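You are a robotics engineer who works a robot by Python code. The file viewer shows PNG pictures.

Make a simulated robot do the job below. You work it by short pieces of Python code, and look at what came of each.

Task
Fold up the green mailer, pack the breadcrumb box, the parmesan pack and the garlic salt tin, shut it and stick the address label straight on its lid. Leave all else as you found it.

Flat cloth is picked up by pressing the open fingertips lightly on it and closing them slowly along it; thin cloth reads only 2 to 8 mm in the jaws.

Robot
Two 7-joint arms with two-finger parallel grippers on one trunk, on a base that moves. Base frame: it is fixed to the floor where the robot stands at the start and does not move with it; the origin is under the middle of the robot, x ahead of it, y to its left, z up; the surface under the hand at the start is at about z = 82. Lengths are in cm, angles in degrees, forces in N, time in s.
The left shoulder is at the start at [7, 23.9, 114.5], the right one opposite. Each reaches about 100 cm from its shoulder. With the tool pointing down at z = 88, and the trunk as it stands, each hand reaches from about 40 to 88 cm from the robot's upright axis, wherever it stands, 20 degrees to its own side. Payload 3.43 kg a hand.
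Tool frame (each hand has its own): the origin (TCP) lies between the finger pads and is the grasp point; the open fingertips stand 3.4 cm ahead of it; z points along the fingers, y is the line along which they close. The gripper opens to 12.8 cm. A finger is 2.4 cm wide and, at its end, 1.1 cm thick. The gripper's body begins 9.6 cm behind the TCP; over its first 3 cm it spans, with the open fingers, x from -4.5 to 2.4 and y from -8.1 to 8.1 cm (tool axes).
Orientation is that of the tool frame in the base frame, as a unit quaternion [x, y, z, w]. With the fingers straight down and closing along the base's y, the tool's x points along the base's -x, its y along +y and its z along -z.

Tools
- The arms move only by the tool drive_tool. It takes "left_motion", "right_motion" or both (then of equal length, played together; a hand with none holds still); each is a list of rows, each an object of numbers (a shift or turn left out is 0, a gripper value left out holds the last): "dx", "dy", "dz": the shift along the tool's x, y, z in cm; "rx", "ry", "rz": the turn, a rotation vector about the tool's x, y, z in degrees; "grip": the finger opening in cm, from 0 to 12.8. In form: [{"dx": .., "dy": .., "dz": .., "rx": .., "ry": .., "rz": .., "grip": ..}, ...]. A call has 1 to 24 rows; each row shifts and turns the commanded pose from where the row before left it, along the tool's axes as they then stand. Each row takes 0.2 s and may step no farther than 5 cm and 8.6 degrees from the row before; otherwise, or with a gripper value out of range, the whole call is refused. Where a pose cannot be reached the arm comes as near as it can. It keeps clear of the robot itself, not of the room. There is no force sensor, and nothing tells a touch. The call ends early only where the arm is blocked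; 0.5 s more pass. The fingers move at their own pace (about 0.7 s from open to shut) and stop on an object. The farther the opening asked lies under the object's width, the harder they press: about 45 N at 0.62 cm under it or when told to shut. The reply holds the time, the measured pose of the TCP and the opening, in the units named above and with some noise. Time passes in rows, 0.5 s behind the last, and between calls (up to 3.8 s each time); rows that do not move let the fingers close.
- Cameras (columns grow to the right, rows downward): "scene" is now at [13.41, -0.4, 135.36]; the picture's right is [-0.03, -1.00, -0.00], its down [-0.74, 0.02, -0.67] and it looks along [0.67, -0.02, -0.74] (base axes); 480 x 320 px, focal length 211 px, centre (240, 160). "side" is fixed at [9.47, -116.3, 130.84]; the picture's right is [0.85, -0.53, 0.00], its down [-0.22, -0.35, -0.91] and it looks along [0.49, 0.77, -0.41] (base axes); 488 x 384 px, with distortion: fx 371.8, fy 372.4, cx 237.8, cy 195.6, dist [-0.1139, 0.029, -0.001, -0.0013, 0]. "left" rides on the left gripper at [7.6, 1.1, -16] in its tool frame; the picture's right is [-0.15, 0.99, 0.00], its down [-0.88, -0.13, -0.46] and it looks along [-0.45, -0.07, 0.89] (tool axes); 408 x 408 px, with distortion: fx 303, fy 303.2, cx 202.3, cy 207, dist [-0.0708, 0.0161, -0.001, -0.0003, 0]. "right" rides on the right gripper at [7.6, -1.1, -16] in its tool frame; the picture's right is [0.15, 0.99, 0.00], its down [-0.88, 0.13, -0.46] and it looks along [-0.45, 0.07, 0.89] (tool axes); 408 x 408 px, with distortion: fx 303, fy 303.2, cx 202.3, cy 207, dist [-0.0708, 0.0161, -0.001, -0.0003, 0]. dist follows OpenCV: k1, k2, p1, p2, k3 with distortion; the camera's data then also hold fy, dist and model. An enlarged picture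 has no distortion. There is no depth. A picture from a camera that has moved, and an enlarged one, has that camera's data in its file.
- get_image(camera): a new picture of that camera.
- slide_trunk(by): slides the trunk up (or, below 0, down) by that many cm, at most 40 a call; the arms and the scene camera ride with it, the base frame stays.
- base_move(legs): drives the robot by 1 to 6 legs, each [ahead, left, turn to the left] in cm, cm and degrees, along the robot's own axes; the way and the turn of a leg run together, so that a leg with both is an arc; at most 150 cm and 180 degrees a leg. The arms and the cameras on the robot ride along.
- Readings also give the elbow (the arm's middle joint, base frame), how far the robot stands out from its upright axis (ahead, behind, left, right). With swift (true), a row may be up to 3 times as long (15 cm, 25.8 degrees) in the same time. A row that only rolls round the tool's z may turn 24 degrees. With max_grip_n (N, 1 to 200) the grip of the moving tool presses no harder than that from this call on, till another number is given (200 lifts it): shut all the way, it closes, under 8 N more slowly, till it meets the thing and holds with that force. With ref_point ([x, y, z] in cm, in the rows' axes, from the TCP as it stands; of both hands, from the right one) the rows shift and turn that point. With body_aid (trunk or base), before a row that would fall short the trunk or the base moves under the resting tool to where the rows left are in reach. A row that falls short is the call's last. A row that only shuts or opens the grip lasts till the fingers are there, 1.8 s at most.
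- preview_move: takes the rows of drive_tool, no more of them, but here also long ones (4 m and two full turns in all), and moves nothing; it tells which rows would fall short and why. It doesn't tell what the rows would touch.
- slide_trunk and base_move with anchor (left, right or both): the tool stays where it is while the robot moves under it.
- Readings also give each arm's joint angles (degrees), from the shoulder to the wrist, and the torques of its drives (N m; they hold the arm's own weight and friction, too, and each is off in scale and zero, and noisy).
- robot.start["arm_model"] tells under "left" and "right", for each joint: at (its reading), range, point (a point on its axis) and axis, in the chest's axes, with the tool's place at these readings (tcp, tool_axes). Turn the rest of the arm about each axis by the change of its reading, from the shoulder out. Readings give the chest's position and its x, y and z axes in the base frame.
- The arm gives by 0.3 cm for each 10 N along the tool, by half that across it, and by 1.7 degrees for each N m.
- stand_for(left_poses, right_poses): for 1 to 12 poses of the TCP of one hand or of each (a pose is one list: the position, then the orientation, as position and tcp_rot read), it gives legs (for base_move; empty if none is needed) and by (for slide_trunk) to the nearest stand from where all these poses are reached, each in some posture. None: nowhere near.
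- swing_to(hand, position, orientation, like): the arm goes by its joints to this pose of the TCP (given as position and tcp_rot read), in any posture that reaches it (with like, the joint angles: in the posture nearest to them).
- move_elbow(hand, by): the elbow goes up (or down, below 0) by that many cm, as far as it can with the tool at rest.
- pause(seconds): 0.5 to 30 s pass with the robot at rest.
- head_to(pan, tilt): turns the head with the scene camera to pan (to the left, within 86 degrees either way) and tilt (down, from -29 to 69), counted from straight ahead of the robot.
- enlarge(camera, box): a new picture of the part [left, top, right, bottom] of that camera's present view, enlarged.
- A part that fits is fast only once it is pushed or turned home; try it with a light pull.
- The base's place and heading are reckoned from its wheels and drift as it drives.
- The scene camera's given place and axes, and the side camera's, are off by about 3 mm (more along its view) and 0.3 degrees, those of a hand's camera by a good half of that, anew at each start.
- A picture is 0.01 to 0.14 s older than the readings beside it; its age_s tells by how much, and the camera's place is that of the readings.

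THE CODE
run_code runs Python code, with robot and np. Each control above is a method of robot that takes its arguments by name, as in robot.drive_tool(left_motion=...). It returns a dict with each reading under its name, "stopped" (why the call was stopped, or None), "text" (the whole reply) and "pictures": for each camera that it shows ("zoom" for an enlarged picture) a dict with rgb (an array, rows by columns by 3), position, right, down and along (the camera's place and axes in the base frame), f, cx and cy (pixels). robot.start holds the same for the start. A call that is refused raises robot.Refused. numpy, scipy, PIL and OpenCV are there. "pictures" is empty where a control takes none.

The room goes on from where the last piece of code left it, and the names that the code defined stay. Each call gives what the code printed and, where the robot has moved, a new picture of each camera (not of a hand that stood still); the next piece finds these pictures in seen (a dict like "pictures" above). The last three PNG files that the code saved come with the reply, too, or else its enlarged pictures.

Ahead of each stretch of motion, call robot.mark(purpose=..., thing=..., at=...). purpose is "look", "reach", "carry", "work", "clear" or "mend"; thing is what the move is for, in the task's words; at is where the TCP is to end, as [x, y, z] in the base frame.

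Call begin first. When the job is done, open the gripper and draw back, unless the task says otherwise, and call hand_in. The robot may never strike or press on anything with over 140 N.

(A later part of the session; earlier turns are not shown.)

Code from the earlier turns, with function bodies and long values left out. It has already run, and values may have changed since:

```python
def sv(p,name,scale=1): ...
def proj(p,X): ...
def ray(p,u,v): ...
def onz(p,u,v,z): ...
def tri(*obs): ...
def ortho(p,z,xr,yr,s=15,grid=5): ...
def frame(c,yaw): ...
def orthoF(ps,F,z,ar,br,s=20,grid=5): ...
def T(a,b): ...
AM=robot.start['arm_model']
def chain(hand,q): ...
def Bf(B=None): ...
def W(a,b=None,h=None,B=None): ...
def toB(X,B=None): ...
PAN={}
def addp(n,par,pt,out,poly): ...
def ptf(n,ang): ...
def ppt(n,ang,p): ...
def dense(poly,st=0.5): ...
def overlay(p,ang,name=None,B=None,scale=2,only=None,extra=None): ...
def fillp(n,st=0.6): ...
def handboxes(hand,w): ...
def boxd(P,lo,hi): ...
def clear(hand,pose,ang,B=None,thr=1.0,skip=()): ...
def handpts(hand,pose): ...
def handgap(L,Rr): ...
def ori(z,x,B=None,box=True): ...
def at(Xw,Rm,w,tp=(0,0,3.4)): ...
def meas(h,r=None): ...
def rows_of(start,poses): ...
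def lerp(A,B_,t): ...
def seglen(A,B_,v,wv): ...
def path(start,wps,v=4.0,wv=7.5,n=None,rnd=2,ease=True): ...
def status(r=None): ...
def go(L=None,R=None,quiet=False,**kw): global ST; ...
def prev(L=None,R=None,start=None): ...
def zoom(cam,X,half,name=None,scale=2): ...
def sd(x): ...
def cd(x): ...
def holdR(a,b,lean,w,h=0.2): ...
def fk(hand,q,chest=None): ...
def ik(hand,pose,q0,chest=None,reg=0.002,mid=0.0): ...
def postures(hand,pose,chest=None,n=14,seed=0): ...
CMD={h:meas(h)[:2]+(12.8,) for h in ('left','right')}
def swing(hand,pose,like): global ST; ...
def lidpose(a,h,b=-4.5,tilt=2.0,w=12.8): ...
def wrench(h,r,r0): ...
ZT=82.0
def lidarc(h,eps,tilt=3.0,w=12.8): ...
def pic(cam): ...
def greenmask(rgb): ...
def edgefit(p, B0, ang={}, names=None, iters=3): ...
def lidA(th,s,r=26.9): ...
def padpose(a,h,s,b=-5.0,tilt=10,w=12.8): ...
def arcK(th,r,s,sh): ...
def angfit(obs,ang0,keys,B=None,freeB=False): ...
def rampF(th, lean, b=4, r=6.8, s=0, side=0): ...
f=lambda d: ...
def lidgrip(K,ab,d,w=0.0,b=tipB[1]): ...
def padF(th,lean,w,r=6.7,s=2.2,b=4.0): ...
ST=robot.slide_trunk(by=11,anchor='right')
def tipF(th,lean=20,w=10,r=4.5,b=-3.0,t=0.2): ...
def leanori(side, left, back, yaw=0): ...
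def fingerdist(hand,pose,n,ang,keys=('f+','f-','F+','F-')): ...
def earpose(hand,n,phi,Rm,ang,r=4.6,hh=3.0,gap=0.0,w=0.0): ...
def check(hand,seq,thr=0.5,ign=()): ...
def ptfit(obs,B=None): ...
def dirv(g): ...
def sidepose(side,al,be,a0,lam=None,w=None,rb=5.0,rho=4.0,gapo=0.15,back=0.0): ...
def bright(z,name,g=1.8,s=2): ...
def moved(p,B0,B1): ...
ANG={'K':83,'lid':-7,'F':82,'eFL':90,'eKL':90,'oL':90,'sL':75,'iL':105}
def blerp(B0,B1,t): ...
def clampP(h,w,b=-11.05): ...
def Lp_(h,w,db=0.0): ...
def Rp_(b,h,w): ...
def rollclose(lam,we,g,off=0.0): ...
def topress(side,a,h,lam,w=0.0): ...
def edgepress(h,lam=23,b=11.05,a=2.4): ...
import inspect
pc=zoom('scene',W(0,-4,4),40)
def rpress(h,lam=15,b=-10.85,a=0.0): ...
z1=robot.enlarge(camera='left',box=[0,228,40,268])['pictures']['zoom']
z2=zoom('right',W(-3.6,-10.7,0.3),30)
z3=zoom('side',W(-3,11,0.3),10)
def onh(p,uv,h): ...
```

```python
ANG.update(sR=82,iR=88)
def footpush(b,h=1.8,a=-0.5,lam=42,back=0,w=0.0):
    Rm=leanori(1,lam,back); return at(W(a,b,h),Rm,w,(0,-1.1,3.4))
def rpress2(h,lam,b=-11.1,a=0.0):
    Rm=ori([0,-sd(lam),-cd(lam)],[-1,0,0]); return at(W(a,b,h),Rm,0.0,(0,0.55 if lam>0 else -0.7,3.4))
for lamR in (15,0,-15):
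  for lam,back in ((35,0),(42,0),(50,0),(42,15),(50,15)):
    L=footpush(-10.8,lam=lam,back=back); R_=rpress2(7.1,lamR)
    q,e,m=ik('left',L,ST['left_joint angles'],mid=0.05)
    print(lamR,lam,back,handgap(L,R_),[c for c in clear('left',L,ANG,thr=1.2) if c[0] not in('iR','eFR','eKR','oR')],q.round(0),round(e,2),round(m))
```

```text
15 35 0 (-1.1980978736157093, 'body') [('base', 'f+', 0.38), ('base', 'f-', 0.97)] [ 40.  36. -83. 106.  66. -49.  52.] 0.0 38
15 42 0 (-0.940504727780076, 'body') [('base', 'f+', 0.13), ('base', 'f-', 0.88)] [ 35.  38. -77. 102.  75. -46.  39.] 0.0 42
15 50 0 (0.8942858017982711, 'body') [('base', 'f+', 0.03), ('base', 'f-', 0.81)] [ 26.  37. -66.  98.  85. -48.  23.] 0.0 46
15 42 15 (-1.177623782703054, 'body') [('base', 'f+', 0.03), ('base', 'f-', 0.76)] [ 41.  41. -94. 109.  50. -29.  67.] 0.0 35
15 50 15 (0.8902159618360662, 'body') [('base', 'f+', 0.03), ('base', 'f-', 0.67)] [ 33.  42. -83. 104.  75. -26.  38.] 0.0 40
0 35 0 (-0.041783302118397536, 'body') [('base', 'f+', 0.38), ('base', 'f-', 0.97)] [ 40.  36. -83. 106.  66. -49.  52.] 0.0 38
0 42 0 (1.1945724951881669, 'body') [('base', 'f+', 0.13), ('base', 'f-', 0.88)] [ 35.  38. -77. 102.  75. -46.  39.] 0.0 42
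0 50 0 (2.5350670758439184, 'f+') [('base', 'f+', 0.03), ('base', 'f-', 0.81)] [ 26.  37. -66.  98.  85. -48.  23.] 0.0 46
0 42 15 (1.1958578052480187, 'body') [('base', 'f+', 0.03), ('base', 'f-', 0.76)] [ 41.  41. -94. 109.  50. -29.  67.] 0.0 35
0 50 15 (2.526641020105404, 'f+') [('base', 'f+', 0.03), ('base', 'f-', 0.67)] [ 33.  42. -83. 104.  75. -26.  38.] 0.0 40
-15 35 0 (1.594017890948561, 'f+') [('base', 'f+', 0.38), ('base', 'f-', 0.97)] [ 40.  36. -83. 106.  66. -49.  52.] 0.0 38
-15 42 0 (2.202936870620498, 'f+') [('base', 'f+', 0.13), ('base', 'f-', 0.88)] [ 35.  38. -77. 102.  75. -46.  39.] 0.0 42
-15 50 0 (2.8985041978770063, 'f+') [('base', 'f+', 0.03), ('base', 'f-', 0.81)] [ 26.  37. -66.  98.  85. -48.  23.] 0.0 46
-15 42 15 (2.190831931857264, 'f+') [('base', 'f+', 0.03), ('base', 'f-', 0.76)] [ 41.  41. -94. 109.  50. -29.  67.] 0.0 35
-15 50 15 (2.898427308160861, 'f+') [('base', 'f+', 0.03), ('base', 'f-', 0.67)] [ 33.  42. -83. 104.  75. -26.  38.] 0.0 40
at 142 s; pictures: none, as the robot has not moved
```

```python
R_=rpress2(7.1,15)
for lam,back,a,h in ((52,0,-0.5,2.6),(56,0,-0.5,2.6),(60,0,-0.5,2.6),(56,10,-1.5,2.6),(60,20,-1.5,2.6),(64,20,-1.5,2.6)):
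    L=footpush(-10.8,h=h,a=a,lam=lam,back=back)
    q,e,m=ik('left',L,ST['left_joint angles'],mid=0.05)
    print(lam,back,handgap(L,R_),[c for c in clear('left',L,ANG,thr=1.5) if c[0] not in('iR','eFR','eKR','oR')],q.round(0),round(e,2),round(m))
print()
for back,a,h in ((20,-3.6,2.8),(28,-2.6,2.8),(33,-2.0,2.8)):
  for aR in (0,1.2,2.2):
    L=at(W(a,-11.2,h),leanori(1,0,back),1.0); R_=rpress2(7.1,15,a=aR)
    q,e,m=ik('left',L,ST['left_joint angles'],mid=0.05)
    print(back,aR,handgap(L,R_),[c for c in clear('left',L,ANG,thr=1.0) if c[0] not in('iR','eFR','eKR','oR','sR')],q.round(0),round(e,2),round(m))
```

```text
52 0 (0.9675266558751456, 'body') [('base', 'f+', 0.7)] [ 24.  37. -63.  98.  87. -49.  21.] 0.0 46
56 0 (2.011177162338509, 'body') [('base', 'f+', 0.61)] [ 20.  35. -57.  95.  91. -52.  13.] 0.0 49
60 0 (3.151236761567891, 'body') [('base', 'f+', 0.5), ('base', 'f-', 1.45), ('F', 'cam', 1.35)] [ 16.  33. -51.  92.  95. -56.   7.] 0.0 52
56 10 (2.0120729694404917, 'body') [('base', 'f+', 0.53), ('base', 'f-', 1.43)] [ 19.  38. -61. 100.  89. -42.  17.] 0.0 44
60 20 (3.1213025363363447, 'body') [('base', 'f+', 0.4), ('base', 'f-', 1.34), ('F', 'body', 0.36), ('F', 'neck', 0.41), ('iL', 'body', 1.34)] [ 12.  37. -54.  99.  91. -39.  10.] 0.0 45
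64 20 (3.806070520912973, 'f+') [('base', 'f+', 0.39), ('base', 'f-', 1.33), ('base', 'body', 0.78), ('F', 'body', 0.7), ('F', 'neck', -0.4), ('F', 'wrist', 0.85), ('eFL', 'neck', 1.31), ('eFL', 'wrist', 0.94), ('oL', 'neck', 1.16), ('oL', 'wrist', 0.55), ('sL', 'neck', 0.91), ('sL', 'wrist', 0.62), ('iL', 'body', 1.23), ('iL', 'neck', 0.91), ('iL', 'wrist', 1.21)] [  7.  33. -45.  96.  96. -47.   2.] 0.0 48

20 0 (-1.6677187907103779, 'cam') [] [ 37.  20. -94. 121.  16. -96.  87.] 0.0 19
20 1.2 (-1.646906480000017, 'cam') [] [ 37.  20. -94. 121.  16. -96.  87.] 0.0 19
20 2.2 (-1.1951917501088851, 'cam') [] [ 37.  20. -94. 121.  16. -96.  87.] 0.0 19
28 0 (-0.6802548258042886, 'cam') [] [ 34.  21. -95. 122.   4. -96.  87.] 0.0 19
28 1.2 (0.07089660489520133, 'cam') [] [ 34.  21. -95. 122.   4. -96.  87.] 0.0 19
28 2.2 (1.070896604895203, 'cam') [] [ 34.  21. -95. 122.   4. -96.  87.] 0.0 19
33 0 (0.2512005796245087, 'cam') [] [ 32.  21. -96. 121.  -3. -95.  86.] 0.0 20
33 1.2 (1.451200579624508, 'cam') [] [ 32.  21. -96. 121.  -3. -95.  86.] 0.0 20
33 2.2 (2.451200579624508, 'cam') [] [ 32.  21. -96. 121.  -3. -95.  86.] 0.0 20
at 142 s; pictures: none, as the robot has not moved
```

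```python
Lf3=CMD['left']
up1=(Lf3[0]-Lf3[1][:,2]*5.8,Lf3[1],3.2)
w2=footpush(6.0,h=11.5,a=-3.0,lam=25,back=12,w=1.0)
w3=footpush(-4.0,h=8.0,a=-0.8,lam=56,back=3)
Fpre_=footpush(-8.6,h=2.8,a=-0.5,lam=56,back=3)
Lp=path(Lf3,[up1,w2,w3,Fpre_],v=3.5)
R_=rpress(6.65,b=-11.1)
print(len(Lp))
for p in Lp: print(toB(p[0]+p[1][:,2]*3.4).round(1),round(p[2],1),np.round(handgap(p,R_)[0],1),clear('left',p,ANG,thr=1.0))
r=prev(L=Lp+[footpush(-10.9,h=2.8,a=-0.5,lam=56,back=3)])
```

```text
12
[-4.3 11.4  4.5] 3.2 6.0 []
[-5.1 11.   7.6] 3.0 5.9 [('oL', 'f+', 0.84), ('sL', 'f+', 0.84)]
[-4.7  9.8  9.2] 2.4 5.9 []
[-4.   8.6  9.9] 1.8 6.5 []
[-3.3  7.1 10.2] 1.3 6.7 []
[-2.7  5.2 10. ] 0.9 6.4 []
[-2.2  3.1  9.5] 0.6 5.8 []
[-1.7  0.8  8.6] 0.4 5.1 []
[-1.2 -1.8  7.4] 0.2 4.5 []
[-0.8 -4.5  5.6] 0.0 3.5 [('sL', 'body', 0.81), ('iL', 'body', 0.81)]
[-0.6 -6.9  3.2] 0.0 2.4 [('eFL', 'body', 0.43), ('eKL', 'body', 0.48), ('oL', 'body', 0.24), ('sL', 'body', -0.1), ('iL', 'body', -0.1)]
[-0.5 -8.   1.9] 0.0 2.7 [('base', 'f+', 0.76), ('eFL', 'body', 0.19), ('eKL', 'body', 0.07), ('oL', 'body', 0.34), ('sL', 'body', -0.08), ('iL', 'body', -0.08)]
every row is in reach
at 142 s; pictures: scene, side
```

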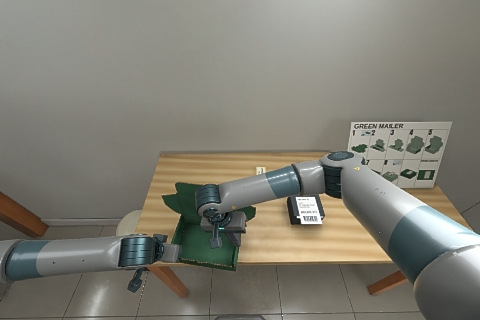

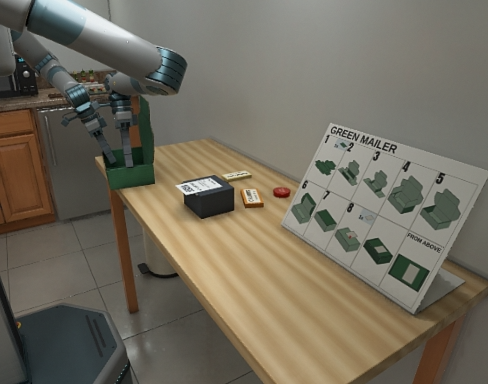

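```python
def rfork(w,s=0.0,b=-11.2,back=32):
    Rm=leanori(1,0,back); return at(W(-2.1,b,2.6)-Rm[:,2]*s,Rm,w)
up1=(Lf3[0]-Lf3[1][:,2]*7.2,Lf3[1],3.2)
Lp=path(Lf3,[up1,rfork(4.2,8.0,b=2),rfork(4.2,8.0),rfork(4.2,0.0)],v=4.0)
Rr=[rpress(6.6,b=-11.1),rpress(7.5,b=-11.1),rpress(7.8,b=-11.1,a=0.7),rpress(7.8,b=-11.1,a=1.6),rpress(7.6,b=-11.1,a=2.2),rpress(7.1,b=-11.1,a=2.2),rpress(6.8,b=-11.1,a=2.2)]
print(len(Lp))
for i,p in enumerate(Lp): print(toB(p[0]+p[1][:,2]*3.4).round(1),round(p[2],1),np.round(handgap(p,Rr[min(i,len(Rr)-1)])[0],1),clear('left',p,ANG,thr=0.9))
print(clear('right',Rr[-1],ANG,thr=2.0))
r=prev(L=Lp,R=Rr)
```

```text
10
[-4.4 11.4  4.7] 3.2 6.0 []
[-5.6 10.9  8.2] 3.3 5.9 []
[-6.2  7.5  9.5] 3.6 5.8 []
[-6.3  3.7  9.4] 4.0 3.3 []
[-6.3 -0.1  9.4] 4.1 2.3 []
[-6.3 -4.   9.4] 4.2 2.2 []
[-6.2 -7.8  9.1] 4.2 2.0 []
[ -5.1 -10.7   7.4] 4.2 2.0 []
[ -3.1 -11.2   4.2] 4.2 2.5 []
[ -2.1 -11.2   2.6] 4.2 2.2 [('iR', 'f+', 0.85)]
[('lid', 'body', 1.15), ('tuck', 'body', 1.28), ('tuck', 'wrist', 1.14), ('eKR', 'f+', 0.2), ('eKR', 'f-', 0.55), ('oR', 'f+', -0.12), ('oR', 'f-', -0.08), ('sR', 'f+', -0.42), ('sR', 'f-', -0.08), ('iR', 'f+', -0.42), ('iR', 'f-', 0.51), ('wR', 'body', 1.23)]
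every row is in reach
at 142 s; pictures: scene, side
```

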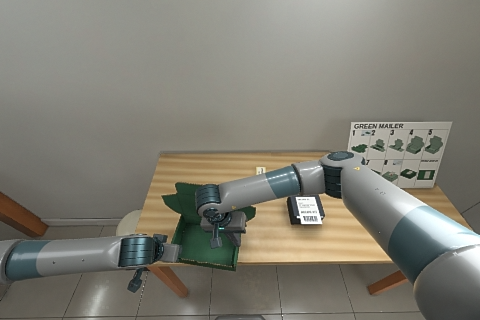

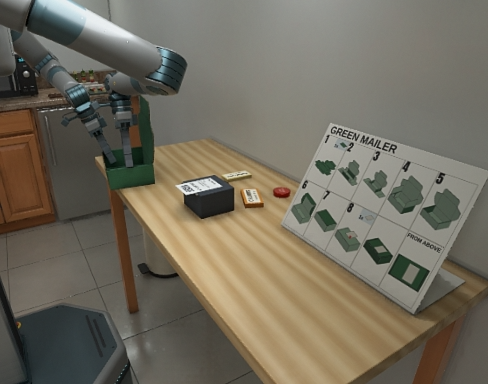

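```python
Lp=path(Lf3,[up1,rfork(4.2,8.3,b=2),rfork(4.2,8.3,b=-7),rfork(4.2,8.0,b=-11.2),rfork(4.2,4.5),rfork(4.2,0.0)],v=3.8)
for i,p in enumerate(Lp): print(toB(p[0]+p[1][:,2]*3.4).round(1),np.round(handgap(p,Rr[min(i,len(Rr)-1)])[0],1),clear('left',p,ANG,thr=0.9))
robot.mark(purpose='mend',thing='green mailer',at=[float(x) for x in Lp[-1][0]])
go(L=Lp,R=Rr)
z=zoom('left',W(-2,-11,3),90,'a.png')
z=zoom('right',W(0,-10.7,1),110,'b.png')
```

```text
[-4.3 11.4  4.6] 6.0 []
[-5.5 11.   7.9] 6.0 []
[-6.2  8.2  9.6] 5.7 []
[-6.4  4.6  9.6] 4.0 []
[-6.5  1.1  9.6] 2.3 []
[-6.5 -2.5  9.6] 2.2 []
[-6.5 -6.1  9.6] 2.1 []
[-6.4 -9.6  9.5] 2.1 []
[ -4.9 -11.2   7.1] 2.1 []
[ -3.  -11.2   4.1] 2.6 []
[ -2.1 -11.2   2.6] 2.2 [('iR', 'f+', 0.85)]
left tcp [37.05  0.37 87.51] tipB [ -1.87 -11.61   2.63] err [ 0.14 -0.44  0.03] rot [-0.18 -0.16 -0.01] w 4.19 q [32.5, 20.7, -96.5, 121.0, -2.2, -95.1, 87.4]
right tcp [43.08  0.06 92.48] tipB [  2.3  -11.77   7.2 ] err [ 0.09 -0.15  0.25] rot [-0.09  0.21 -0.03] w 0.0 q [63.4, 8.2, -101.3, 100.2, -114.5, 95.6, -73.2]
chest [0.32, -0.05, 141.98] stopped None
at 145 s; pictures: scene, right, left, side, a.png, b.png
```

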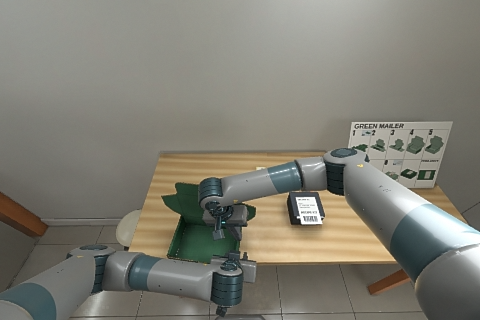

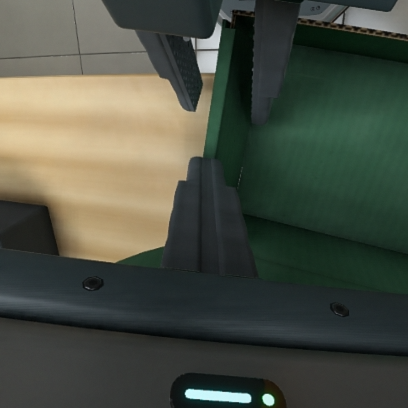

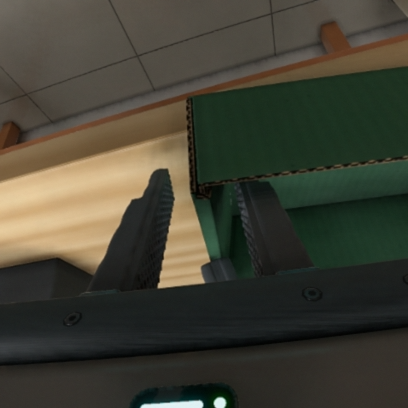

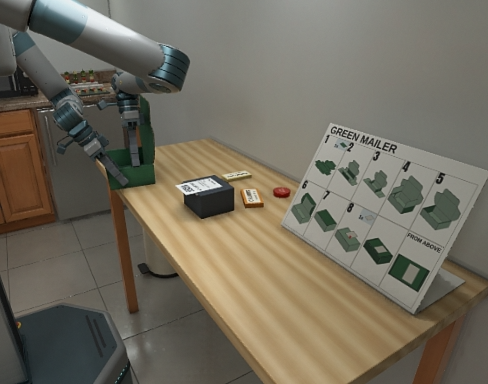

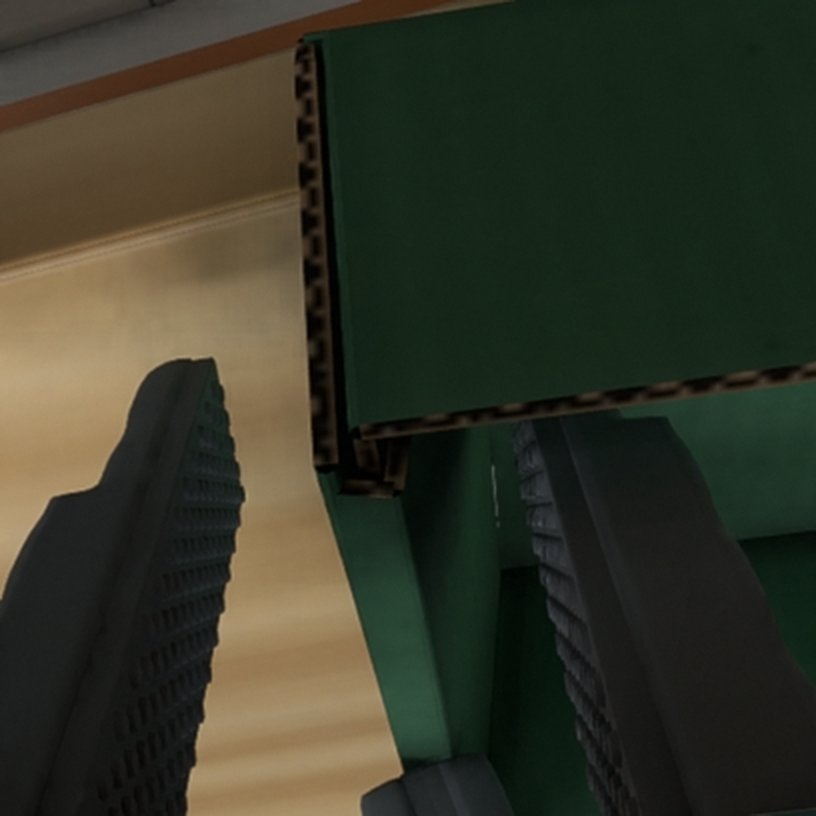

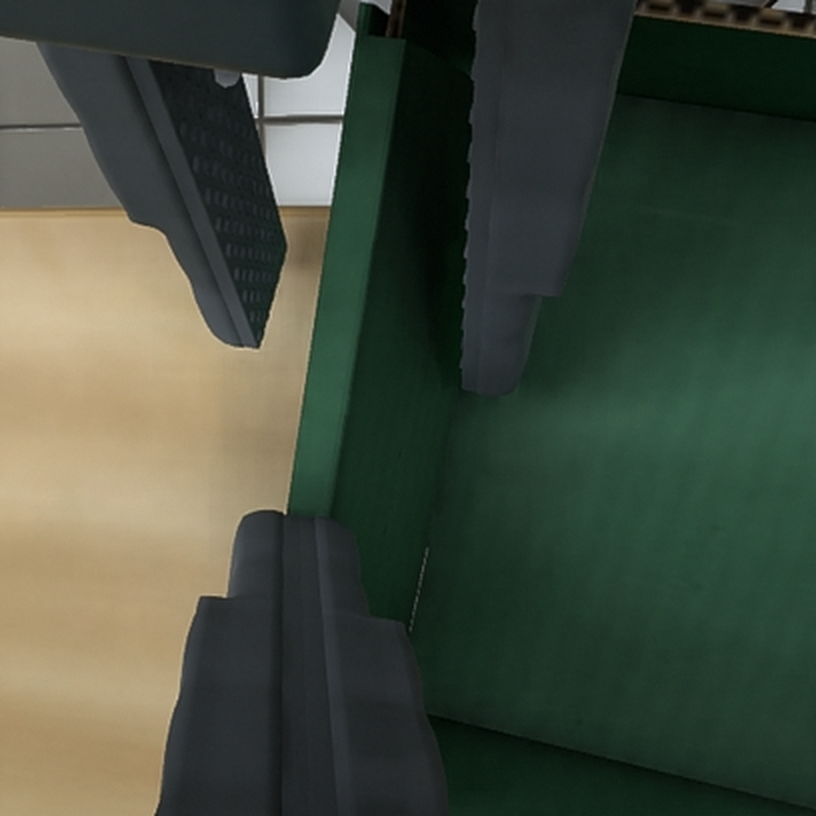

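```python
zl=zoom('left',W(-2,-11,3),90)
pm=meas('left')
for uv in [(318,470),(403,493),(400,765),(450,755)]:
    X=onz(zl,uv[0]/2,uv[1]/2,ZT+7.1); print(toB(X),'tool y',((X-pm[0])@pm[1])[1].round(2))
print([ (proj(zl,pm[0]+pm[1]@np.array(t))*2).round() for t in [(1.2,-2.1,3.4),(1.2,2.1,3.4)]])
```

```text
[ -6.88 -11.83   7.1 ] tool y -0.23
[ -6.21 -10.99   7.1 ] tool y 0.61
[  1.88 -11.89   7.1 ] tool y -0.29
[  1.7  -11.06   7.1 ] tool y 0.54
[array([217., 349.]), array([494., 309.])]
at 145 s; pictures: 350_zoom.png
```

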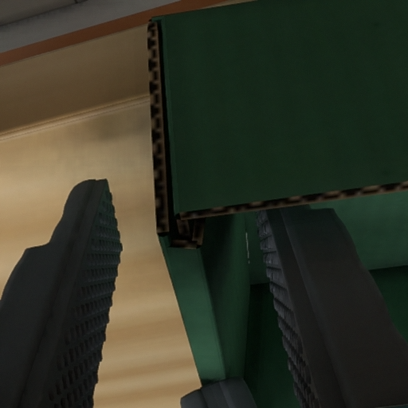

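```python
Lp=[rfork(3.0,b=-11.0),rfork(2.0,b=-11.0),rfork(1.4,b=-11.0),rfork(0.95,b=-11.0),rfork(0.95,b=-11.0)]
robot.mark(purpose='work',thing='green mailer',at=[float(x) for x in Lp[-1][0]])
go(L=Lp)
z=zoom('left',W(-2,-11,3),90,'a.png')
z=zoom('right',W(0,-10.7,1),110); bright(z,'b.png',1.5)
```

```text
left tcp [37.    0.6  87.55] tipB [ -1.96 -11.38   2.68] err [ 0.06 -0.4   0.07] rot [ 0.   -0.29  0.16] w 1.13 q [32.4, 20.9, -96.5, 121.2, -2.5, -95.4, 87.4]
right tcp [43.11  0.23 92.61] tipB [  2.3  -11.6    7.33] err [0.12 0.02 0.38] rot [-0.09  0.21 -0.03] w 0.0 q [63.5, 8.1, -101.2, 100.2, -114.5, 95.6, -73.2]
chest [0.34, -0.08, 141.98] stopped None
at 146 s; pictures: scene, left, side, a.png, b.png
```

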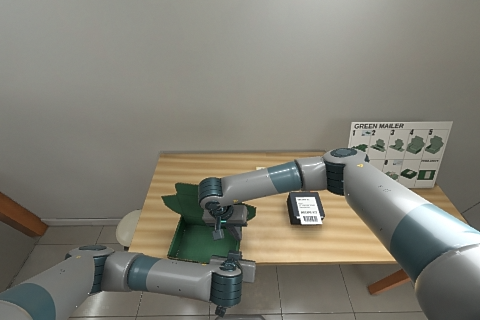

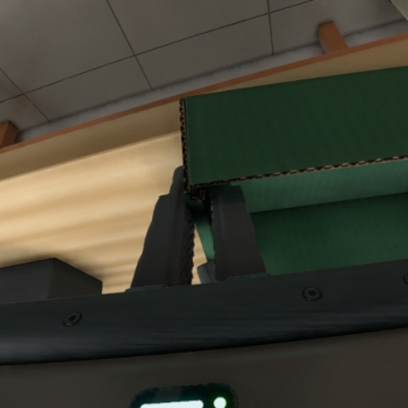

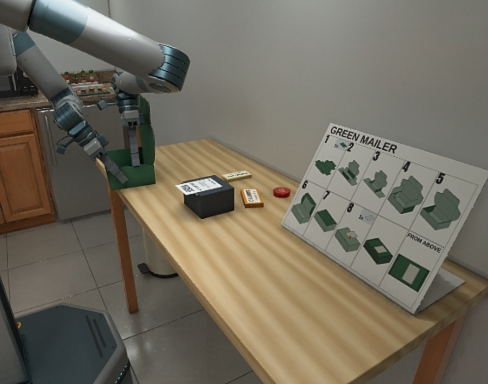

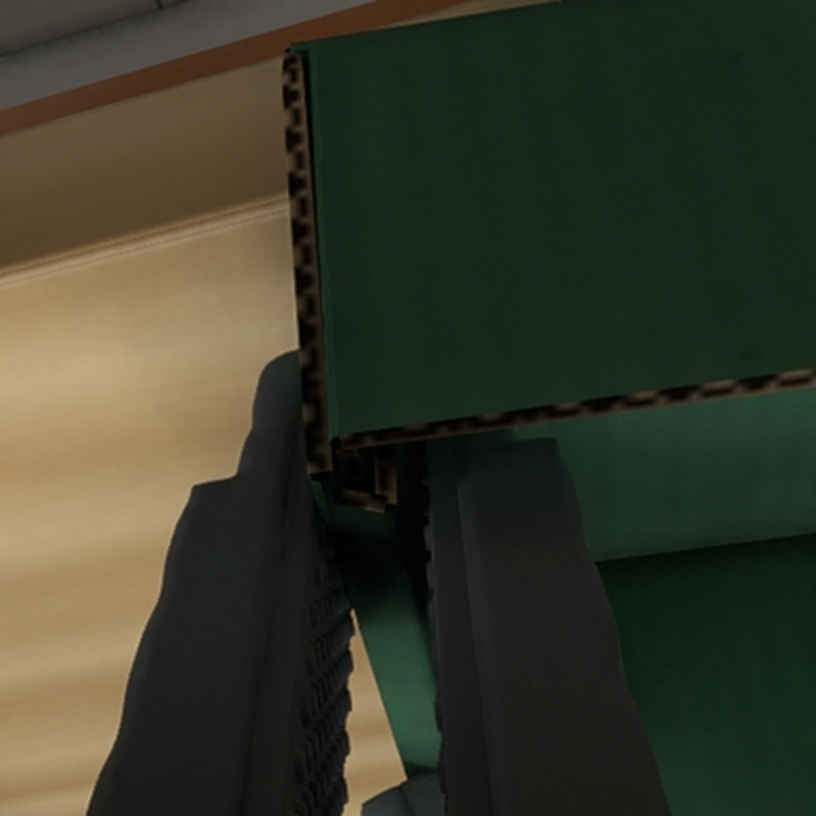

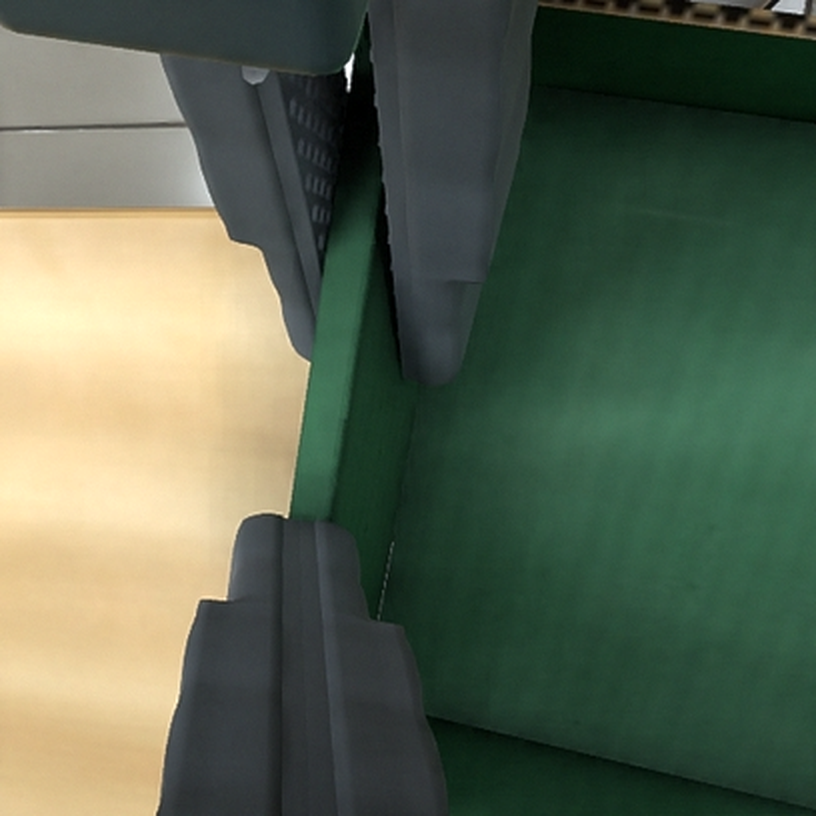

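```python
z2=zoom('right',W(3.6,-10.6,0.3),22); bright(z2,'b.png',2.5)
z3=zoom('side',W(0,-10.7,5),26,'c.png')
z4=zoom('scene',W(2,-10.7,1),16); bright(z4,'a.png',2.0)
```

```text
at 146 s; pictures: b.png, c.png, a.png
```

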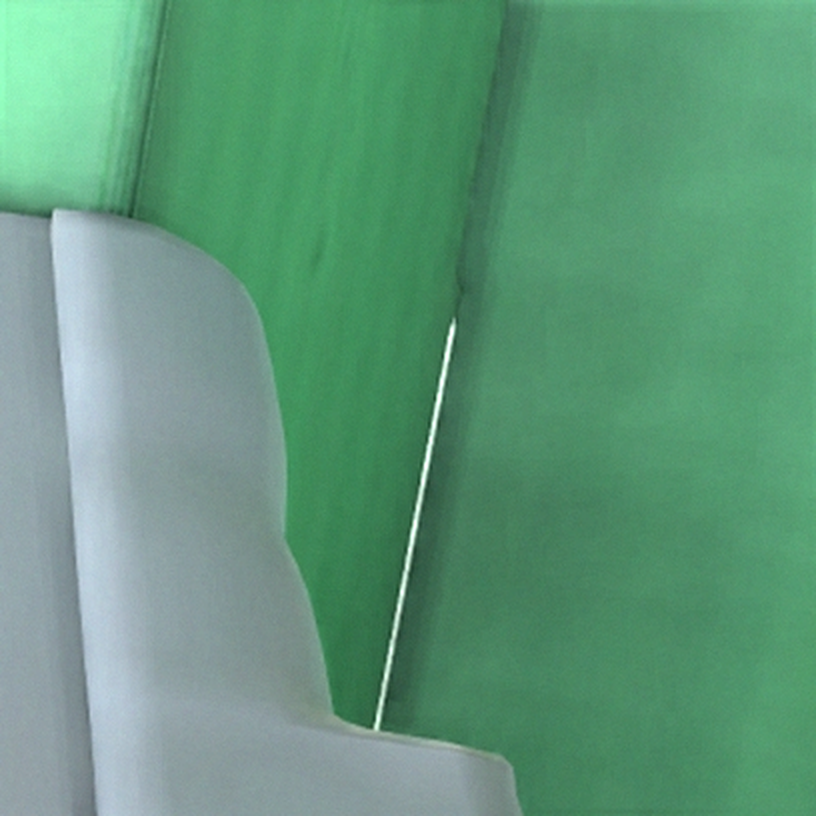

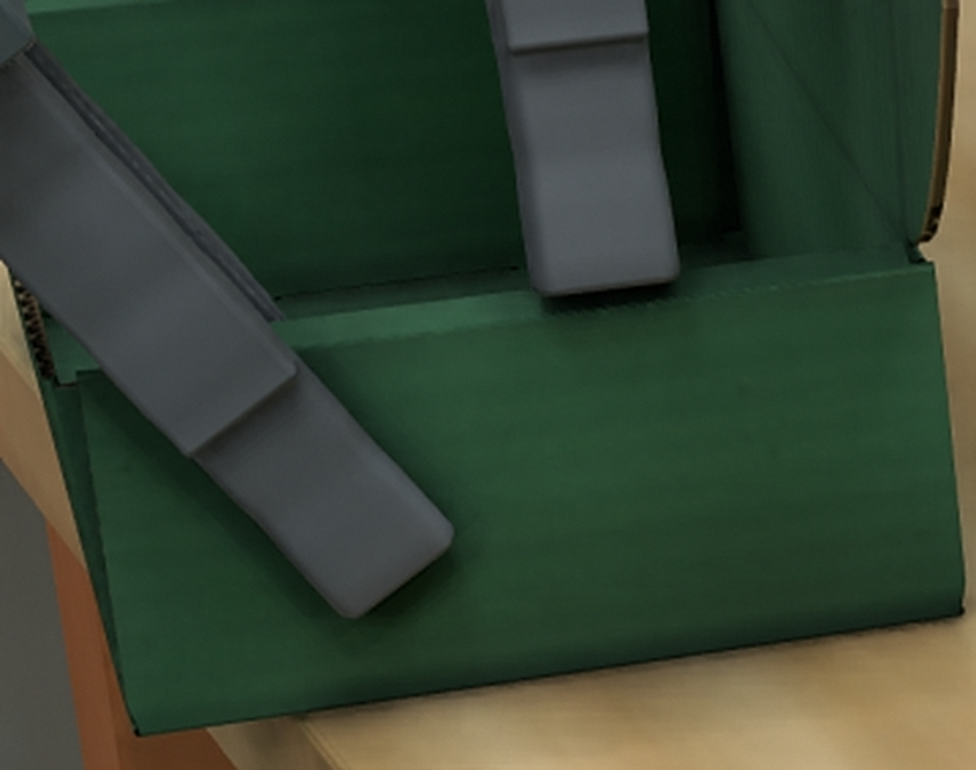

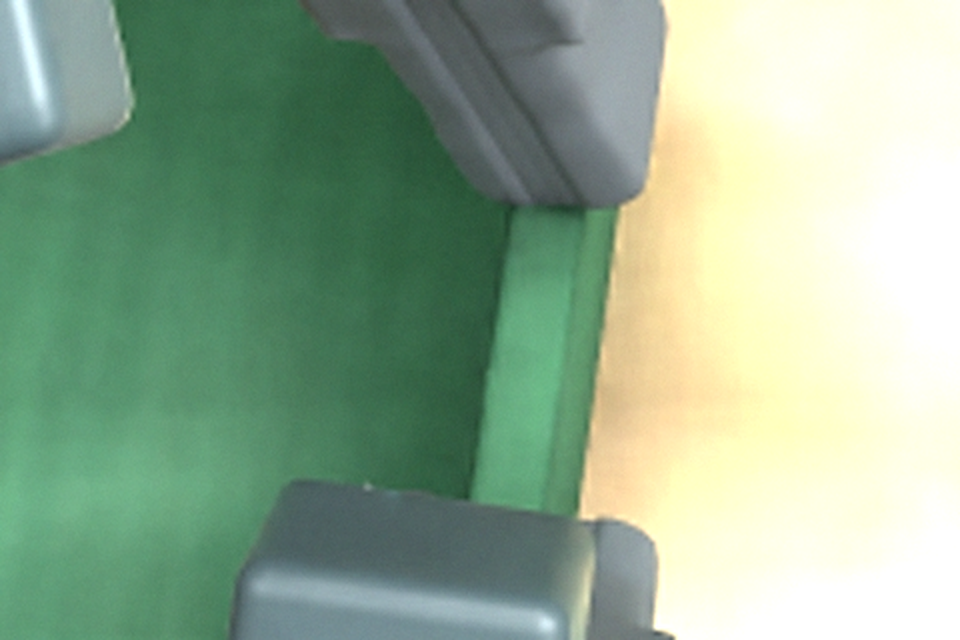

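```python
Rr=[rpress(7.2,b=-11.1,a=2.2),rpress(7.5,b=-11.1,a=2.2)]
robot.mark(purpose='work',thing='green mailer',at=[float(x) for x in Rr[-1][0]])
go(R=Rr)
z2=zoom('right',W(3.6,-10.6,0.3),22); bright(z2,'b.png',2.5)
z=zoom('left',W(-6,-11,6),40); bright(z,'a.png',2.0)
```

```text
left tcp [36.96  0.64 87.54] tipB [ -2.01 -11.35   2.66] err [ 0.02 -0.36  0.06] rot [-0.13 -0.16  0.24] w 0.96 q [32.3, 21.0, -96.6, 121.5, -2.6, -95.3, 87.5]
right tcp [43.17  0.16 92.82] tipB [  2.37 -11.65   7.54] err [ 0.18 -0.05 -0.11] rot [ 0.03  0.2  -0.03] w 0.0 q [63.7, 8.3, -101.1, 100.6, -114.3, 95.8, -73.0]
chest [0.38, -0.01, 141.82] stopped None
at 147 s; pictures: scene, side, b.png, a.png
```

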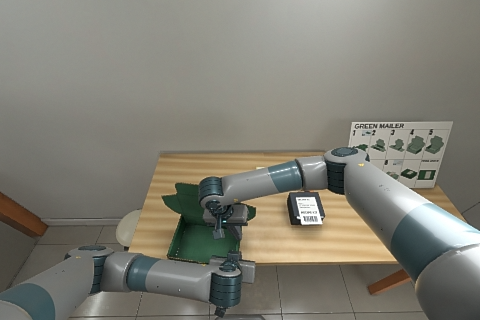

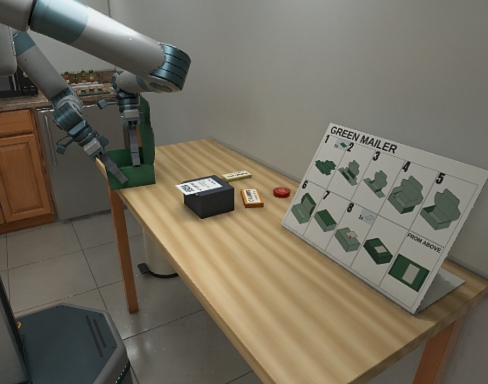

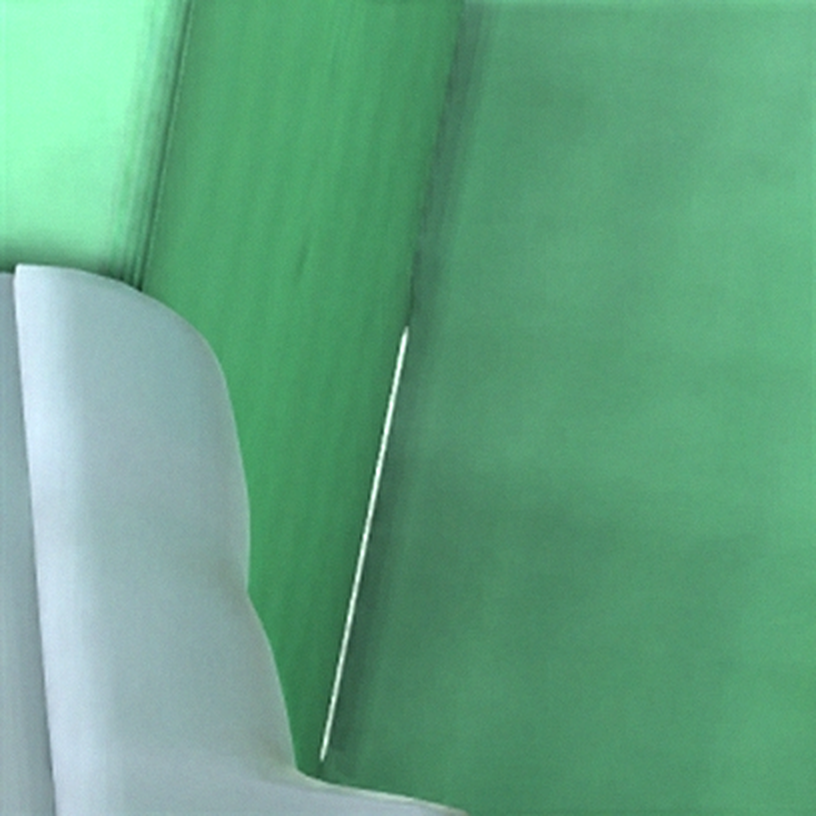

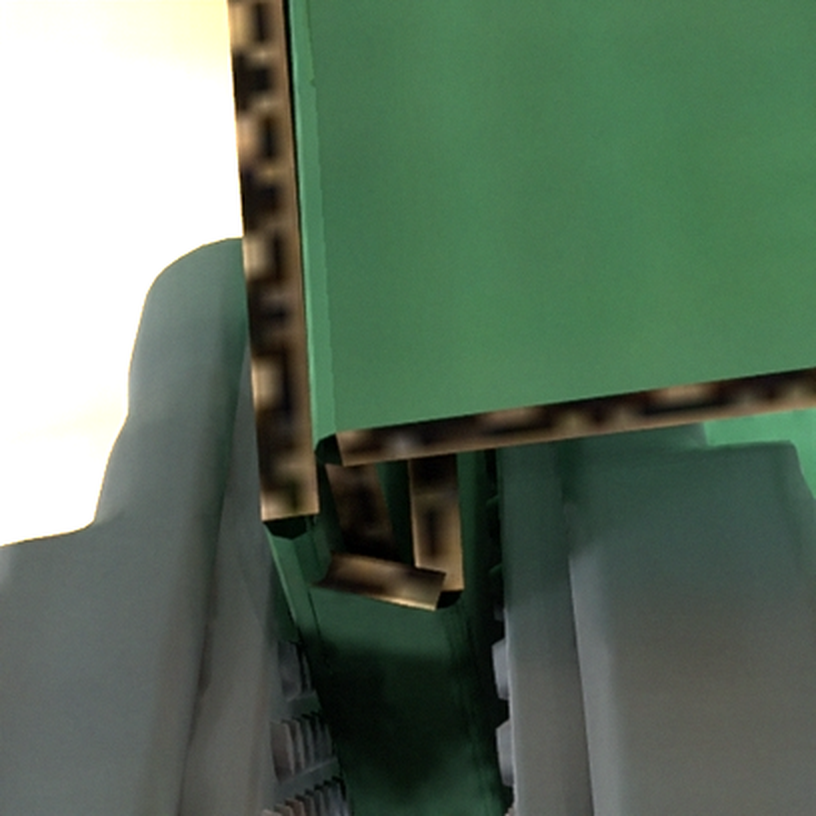

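```python
print(onh(z2,(365,545),0.4),onh(z2,(165,150),7.3))
Rr=[rpress(h,b=-11.1,a=2.2) for h in (7.0,6.5,6.0,5.6,5.4)]
robot.mark(purpose='work',thing='green mailer',at=[float(x) for x in Rr[-1][0]])
go(R=Rr)
z2=zoom('right',W(3.6,-10.6,0.3),30); bright(z2,'b.png',2.5)
z=zoom('left',W(-6,-11,6),40); bright(z,'a.png',2.0)
z3=zoom('side',W(0,-10.7,5),26,'c.png')
```

```text
[  4.22 -10.68   0.4 ] [  0.48 -10.86   7.3 ]
left tcp [36.95  0.64 87.53] tipB [ -2.01 -11.35   2.66] err [ 0.01 -0.36  0.05] rot [-0.15 -0.38  0.25] w 0.96 q [32.4, 21.2, -96.5, 121.1, -2.5, -94.8, 87.5]
right tcp [43.01  0.26 92.52] tipB [  2.2  -11.62   7.25] err [0.02 0.05 1.69] rot [-0.79  0.15 -0.13] w 0.0 q [63.5, 7.6, -101.5, 99.0, -114.3, 95.8, -73.7]
chest [0.04, -0.11, 141.95] stopped None
at 148 s; pictures: scene, right, side, b.png, a.png, c.png
```

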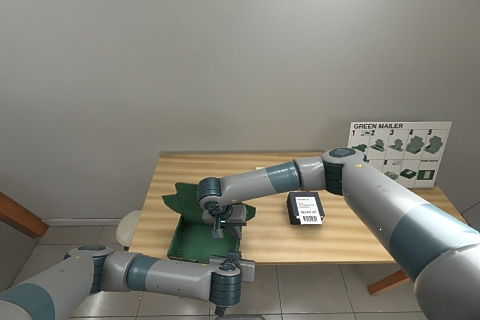

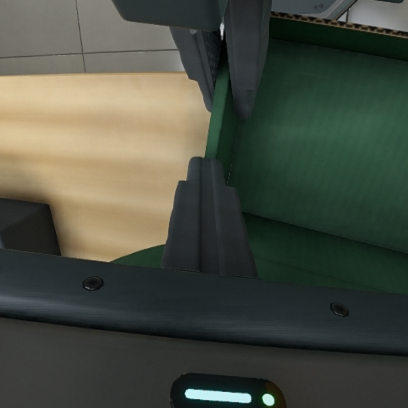

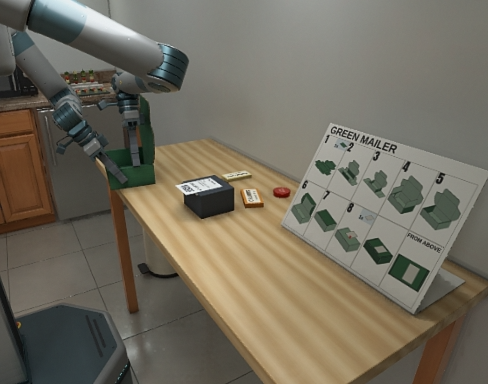

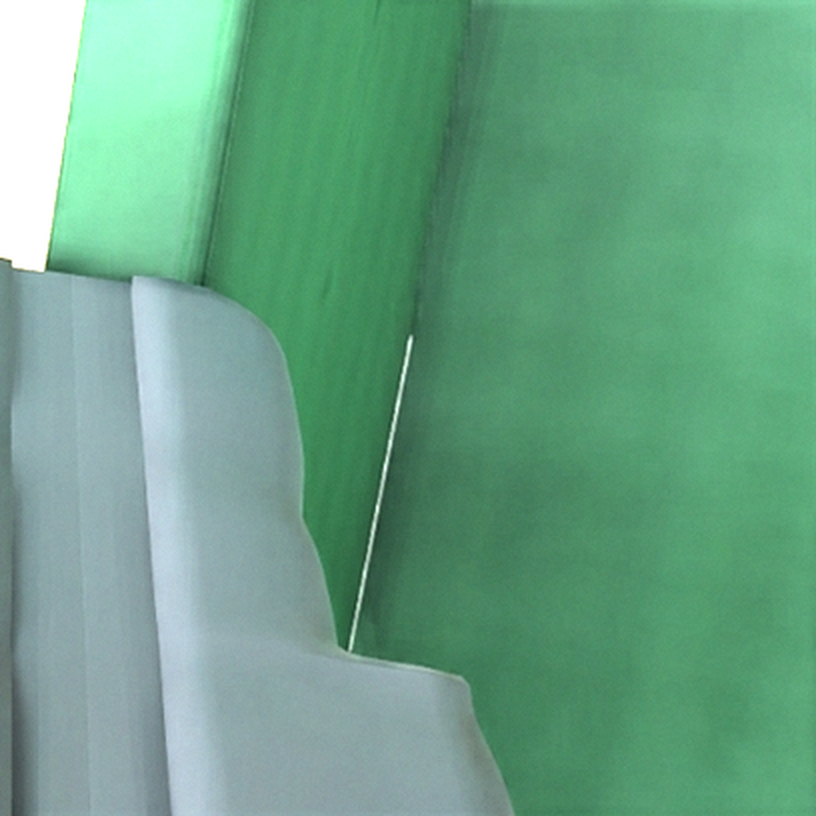

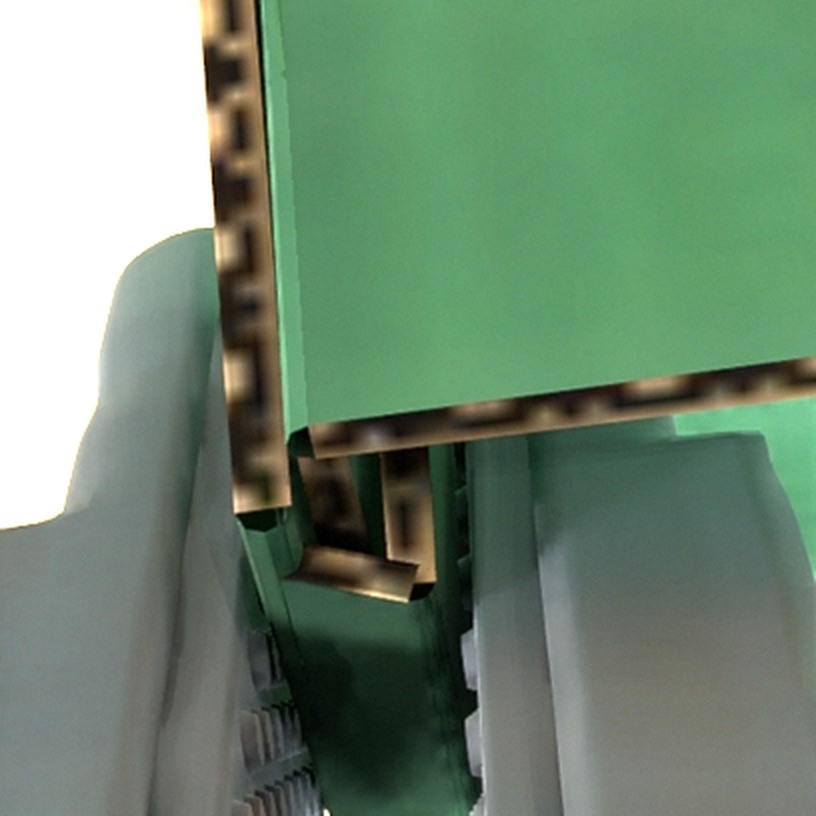

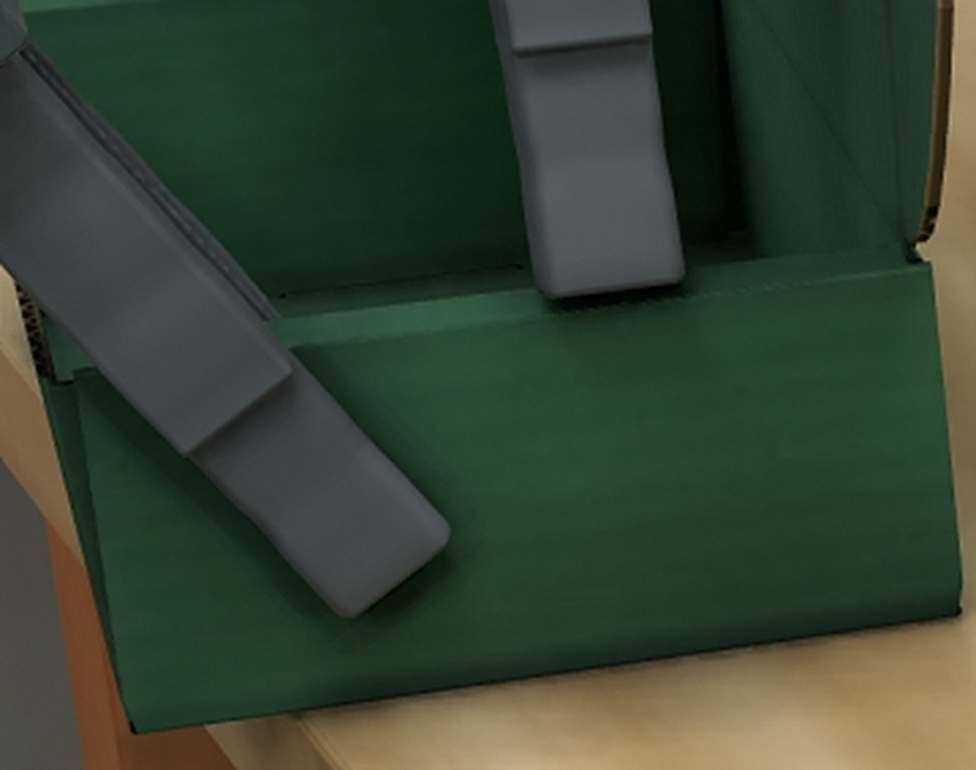

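```python
Rr=[rpress(h,b=-11.1,a=2.2) for h in (6.3,7.0,7.1,7.1,7.1)]
Lp=[rfork(0.95,b=-11.0)]*2+[rfork(0.62,b=-11.0)]*3
robot.mark(purpose='mend',thing='green mailer',at=[float(x) for x in Rr[-1][0]])
go(L=Lp,R=Rr)
z2=zoom('right',W(3.6,-10.6,0.3),30); bright(z2,'b.png',2.5)
z=zoom('left',W(-6,-11,6),40); bright(z,'a.png',2.0)
```

```text
left tcp [36.88  0.66 87.54] tipB [ -2.08 -11.35   2.67] err [-0.06 -0.34  0.06] rot [-0.09 -0.39  0.03] w 0.88 q [32.3, 21.0, -96.7, 121.5, -2.9, -95.2, 87.5]
right tcp [43.09  0.08 92.62] tipB [  2.32 -11.73   7.33] err [ 0.1  -0.13  0.09] rot [ 0.11 -0.16 -0.1 ] w 0.0 q [63.7, 8.3, -101.4, 100.7, -114.6, 95.4, -72.8]
chest [0.38, 0.12, 141.87] stopped None
at 150 s; pictures: scene, side, b.png, a.png
```

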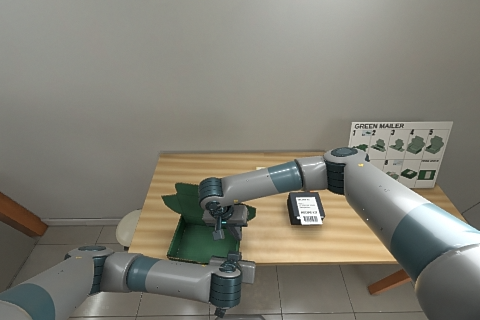

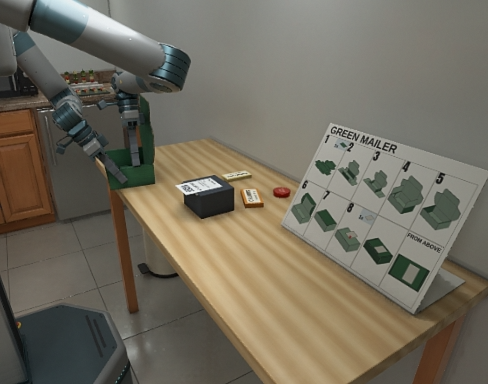

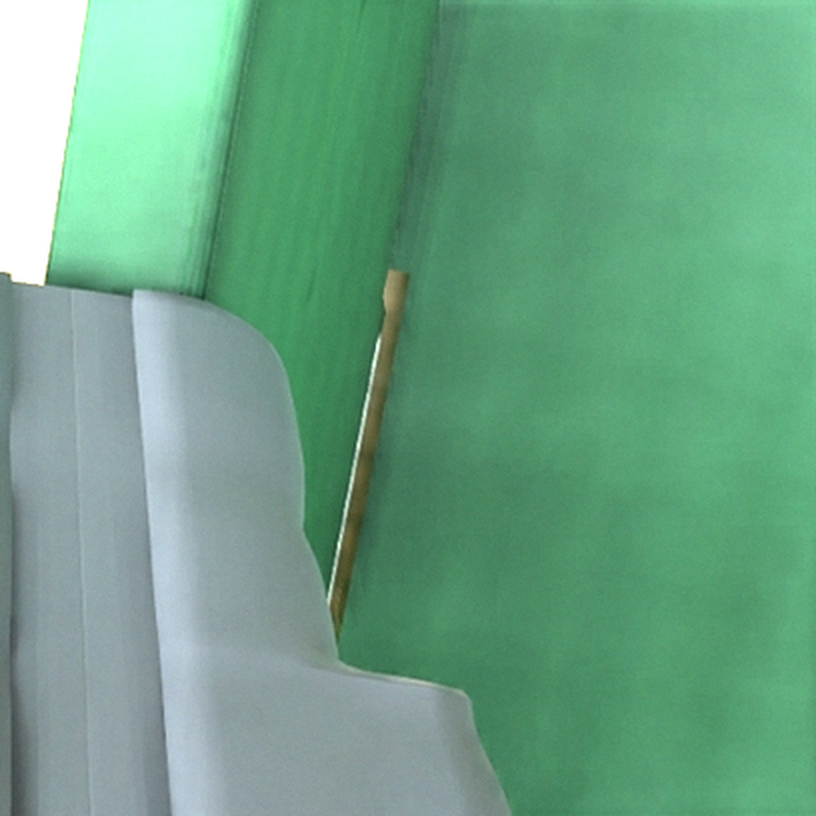

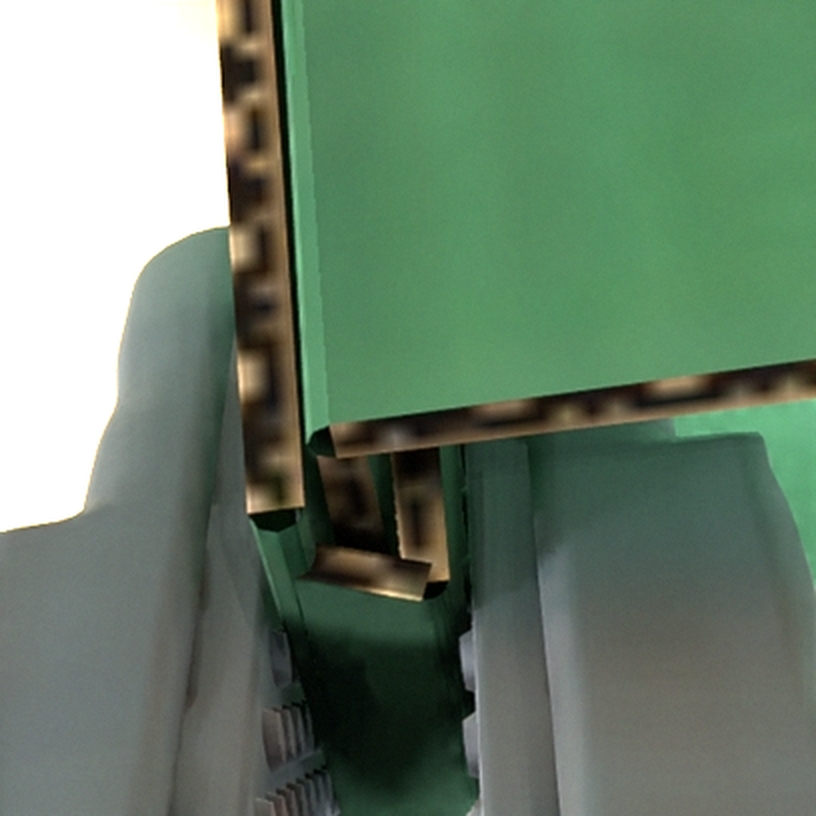

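```python
Rr=[rpress(h,b=-11.1,a=2.2) for h in (6.6,6.1,5.6,5.3)]
robot.mark(purpose='work',thing='green mailer',at=[float(x) for x in Rr[-1][0]])
go(R=Rr)
z2=zoom('right',W(3.6,-10.6,0.3),30); bright(z2,'b.png',2.5)
z=zoom('left',W(-6,-11,6),40); bright(z,'a.png',2.0)
z3=zoom('side',W(0,-10.7,5),26,'c.png')
```

```text
left tcp [36.85  0.68 87.52] tipB [ -2.1  -11.35   2.65] err [-0.09 -0.32  0.04] rot [-0.46 -0.5   0.03] w 0.9 q [32.3, 21.4, -96.5, 121.1, -2.6, -94.2, 87.5]
right tcp [43.21  0.33 92.4 ] tipB [  2.39 -11.51   7.13] err [0.22 0.12 1.67] rot [-0.68  0.14 -0.14] w 0.0 q [63.5, 7.6, -101.6, 99.0, -114.3, 95.4, -73.8]
chest [0.04, -0.13, 142.07] stopped None
at 151 s; pictures: scene, side, b.png, a.png, c.png
```

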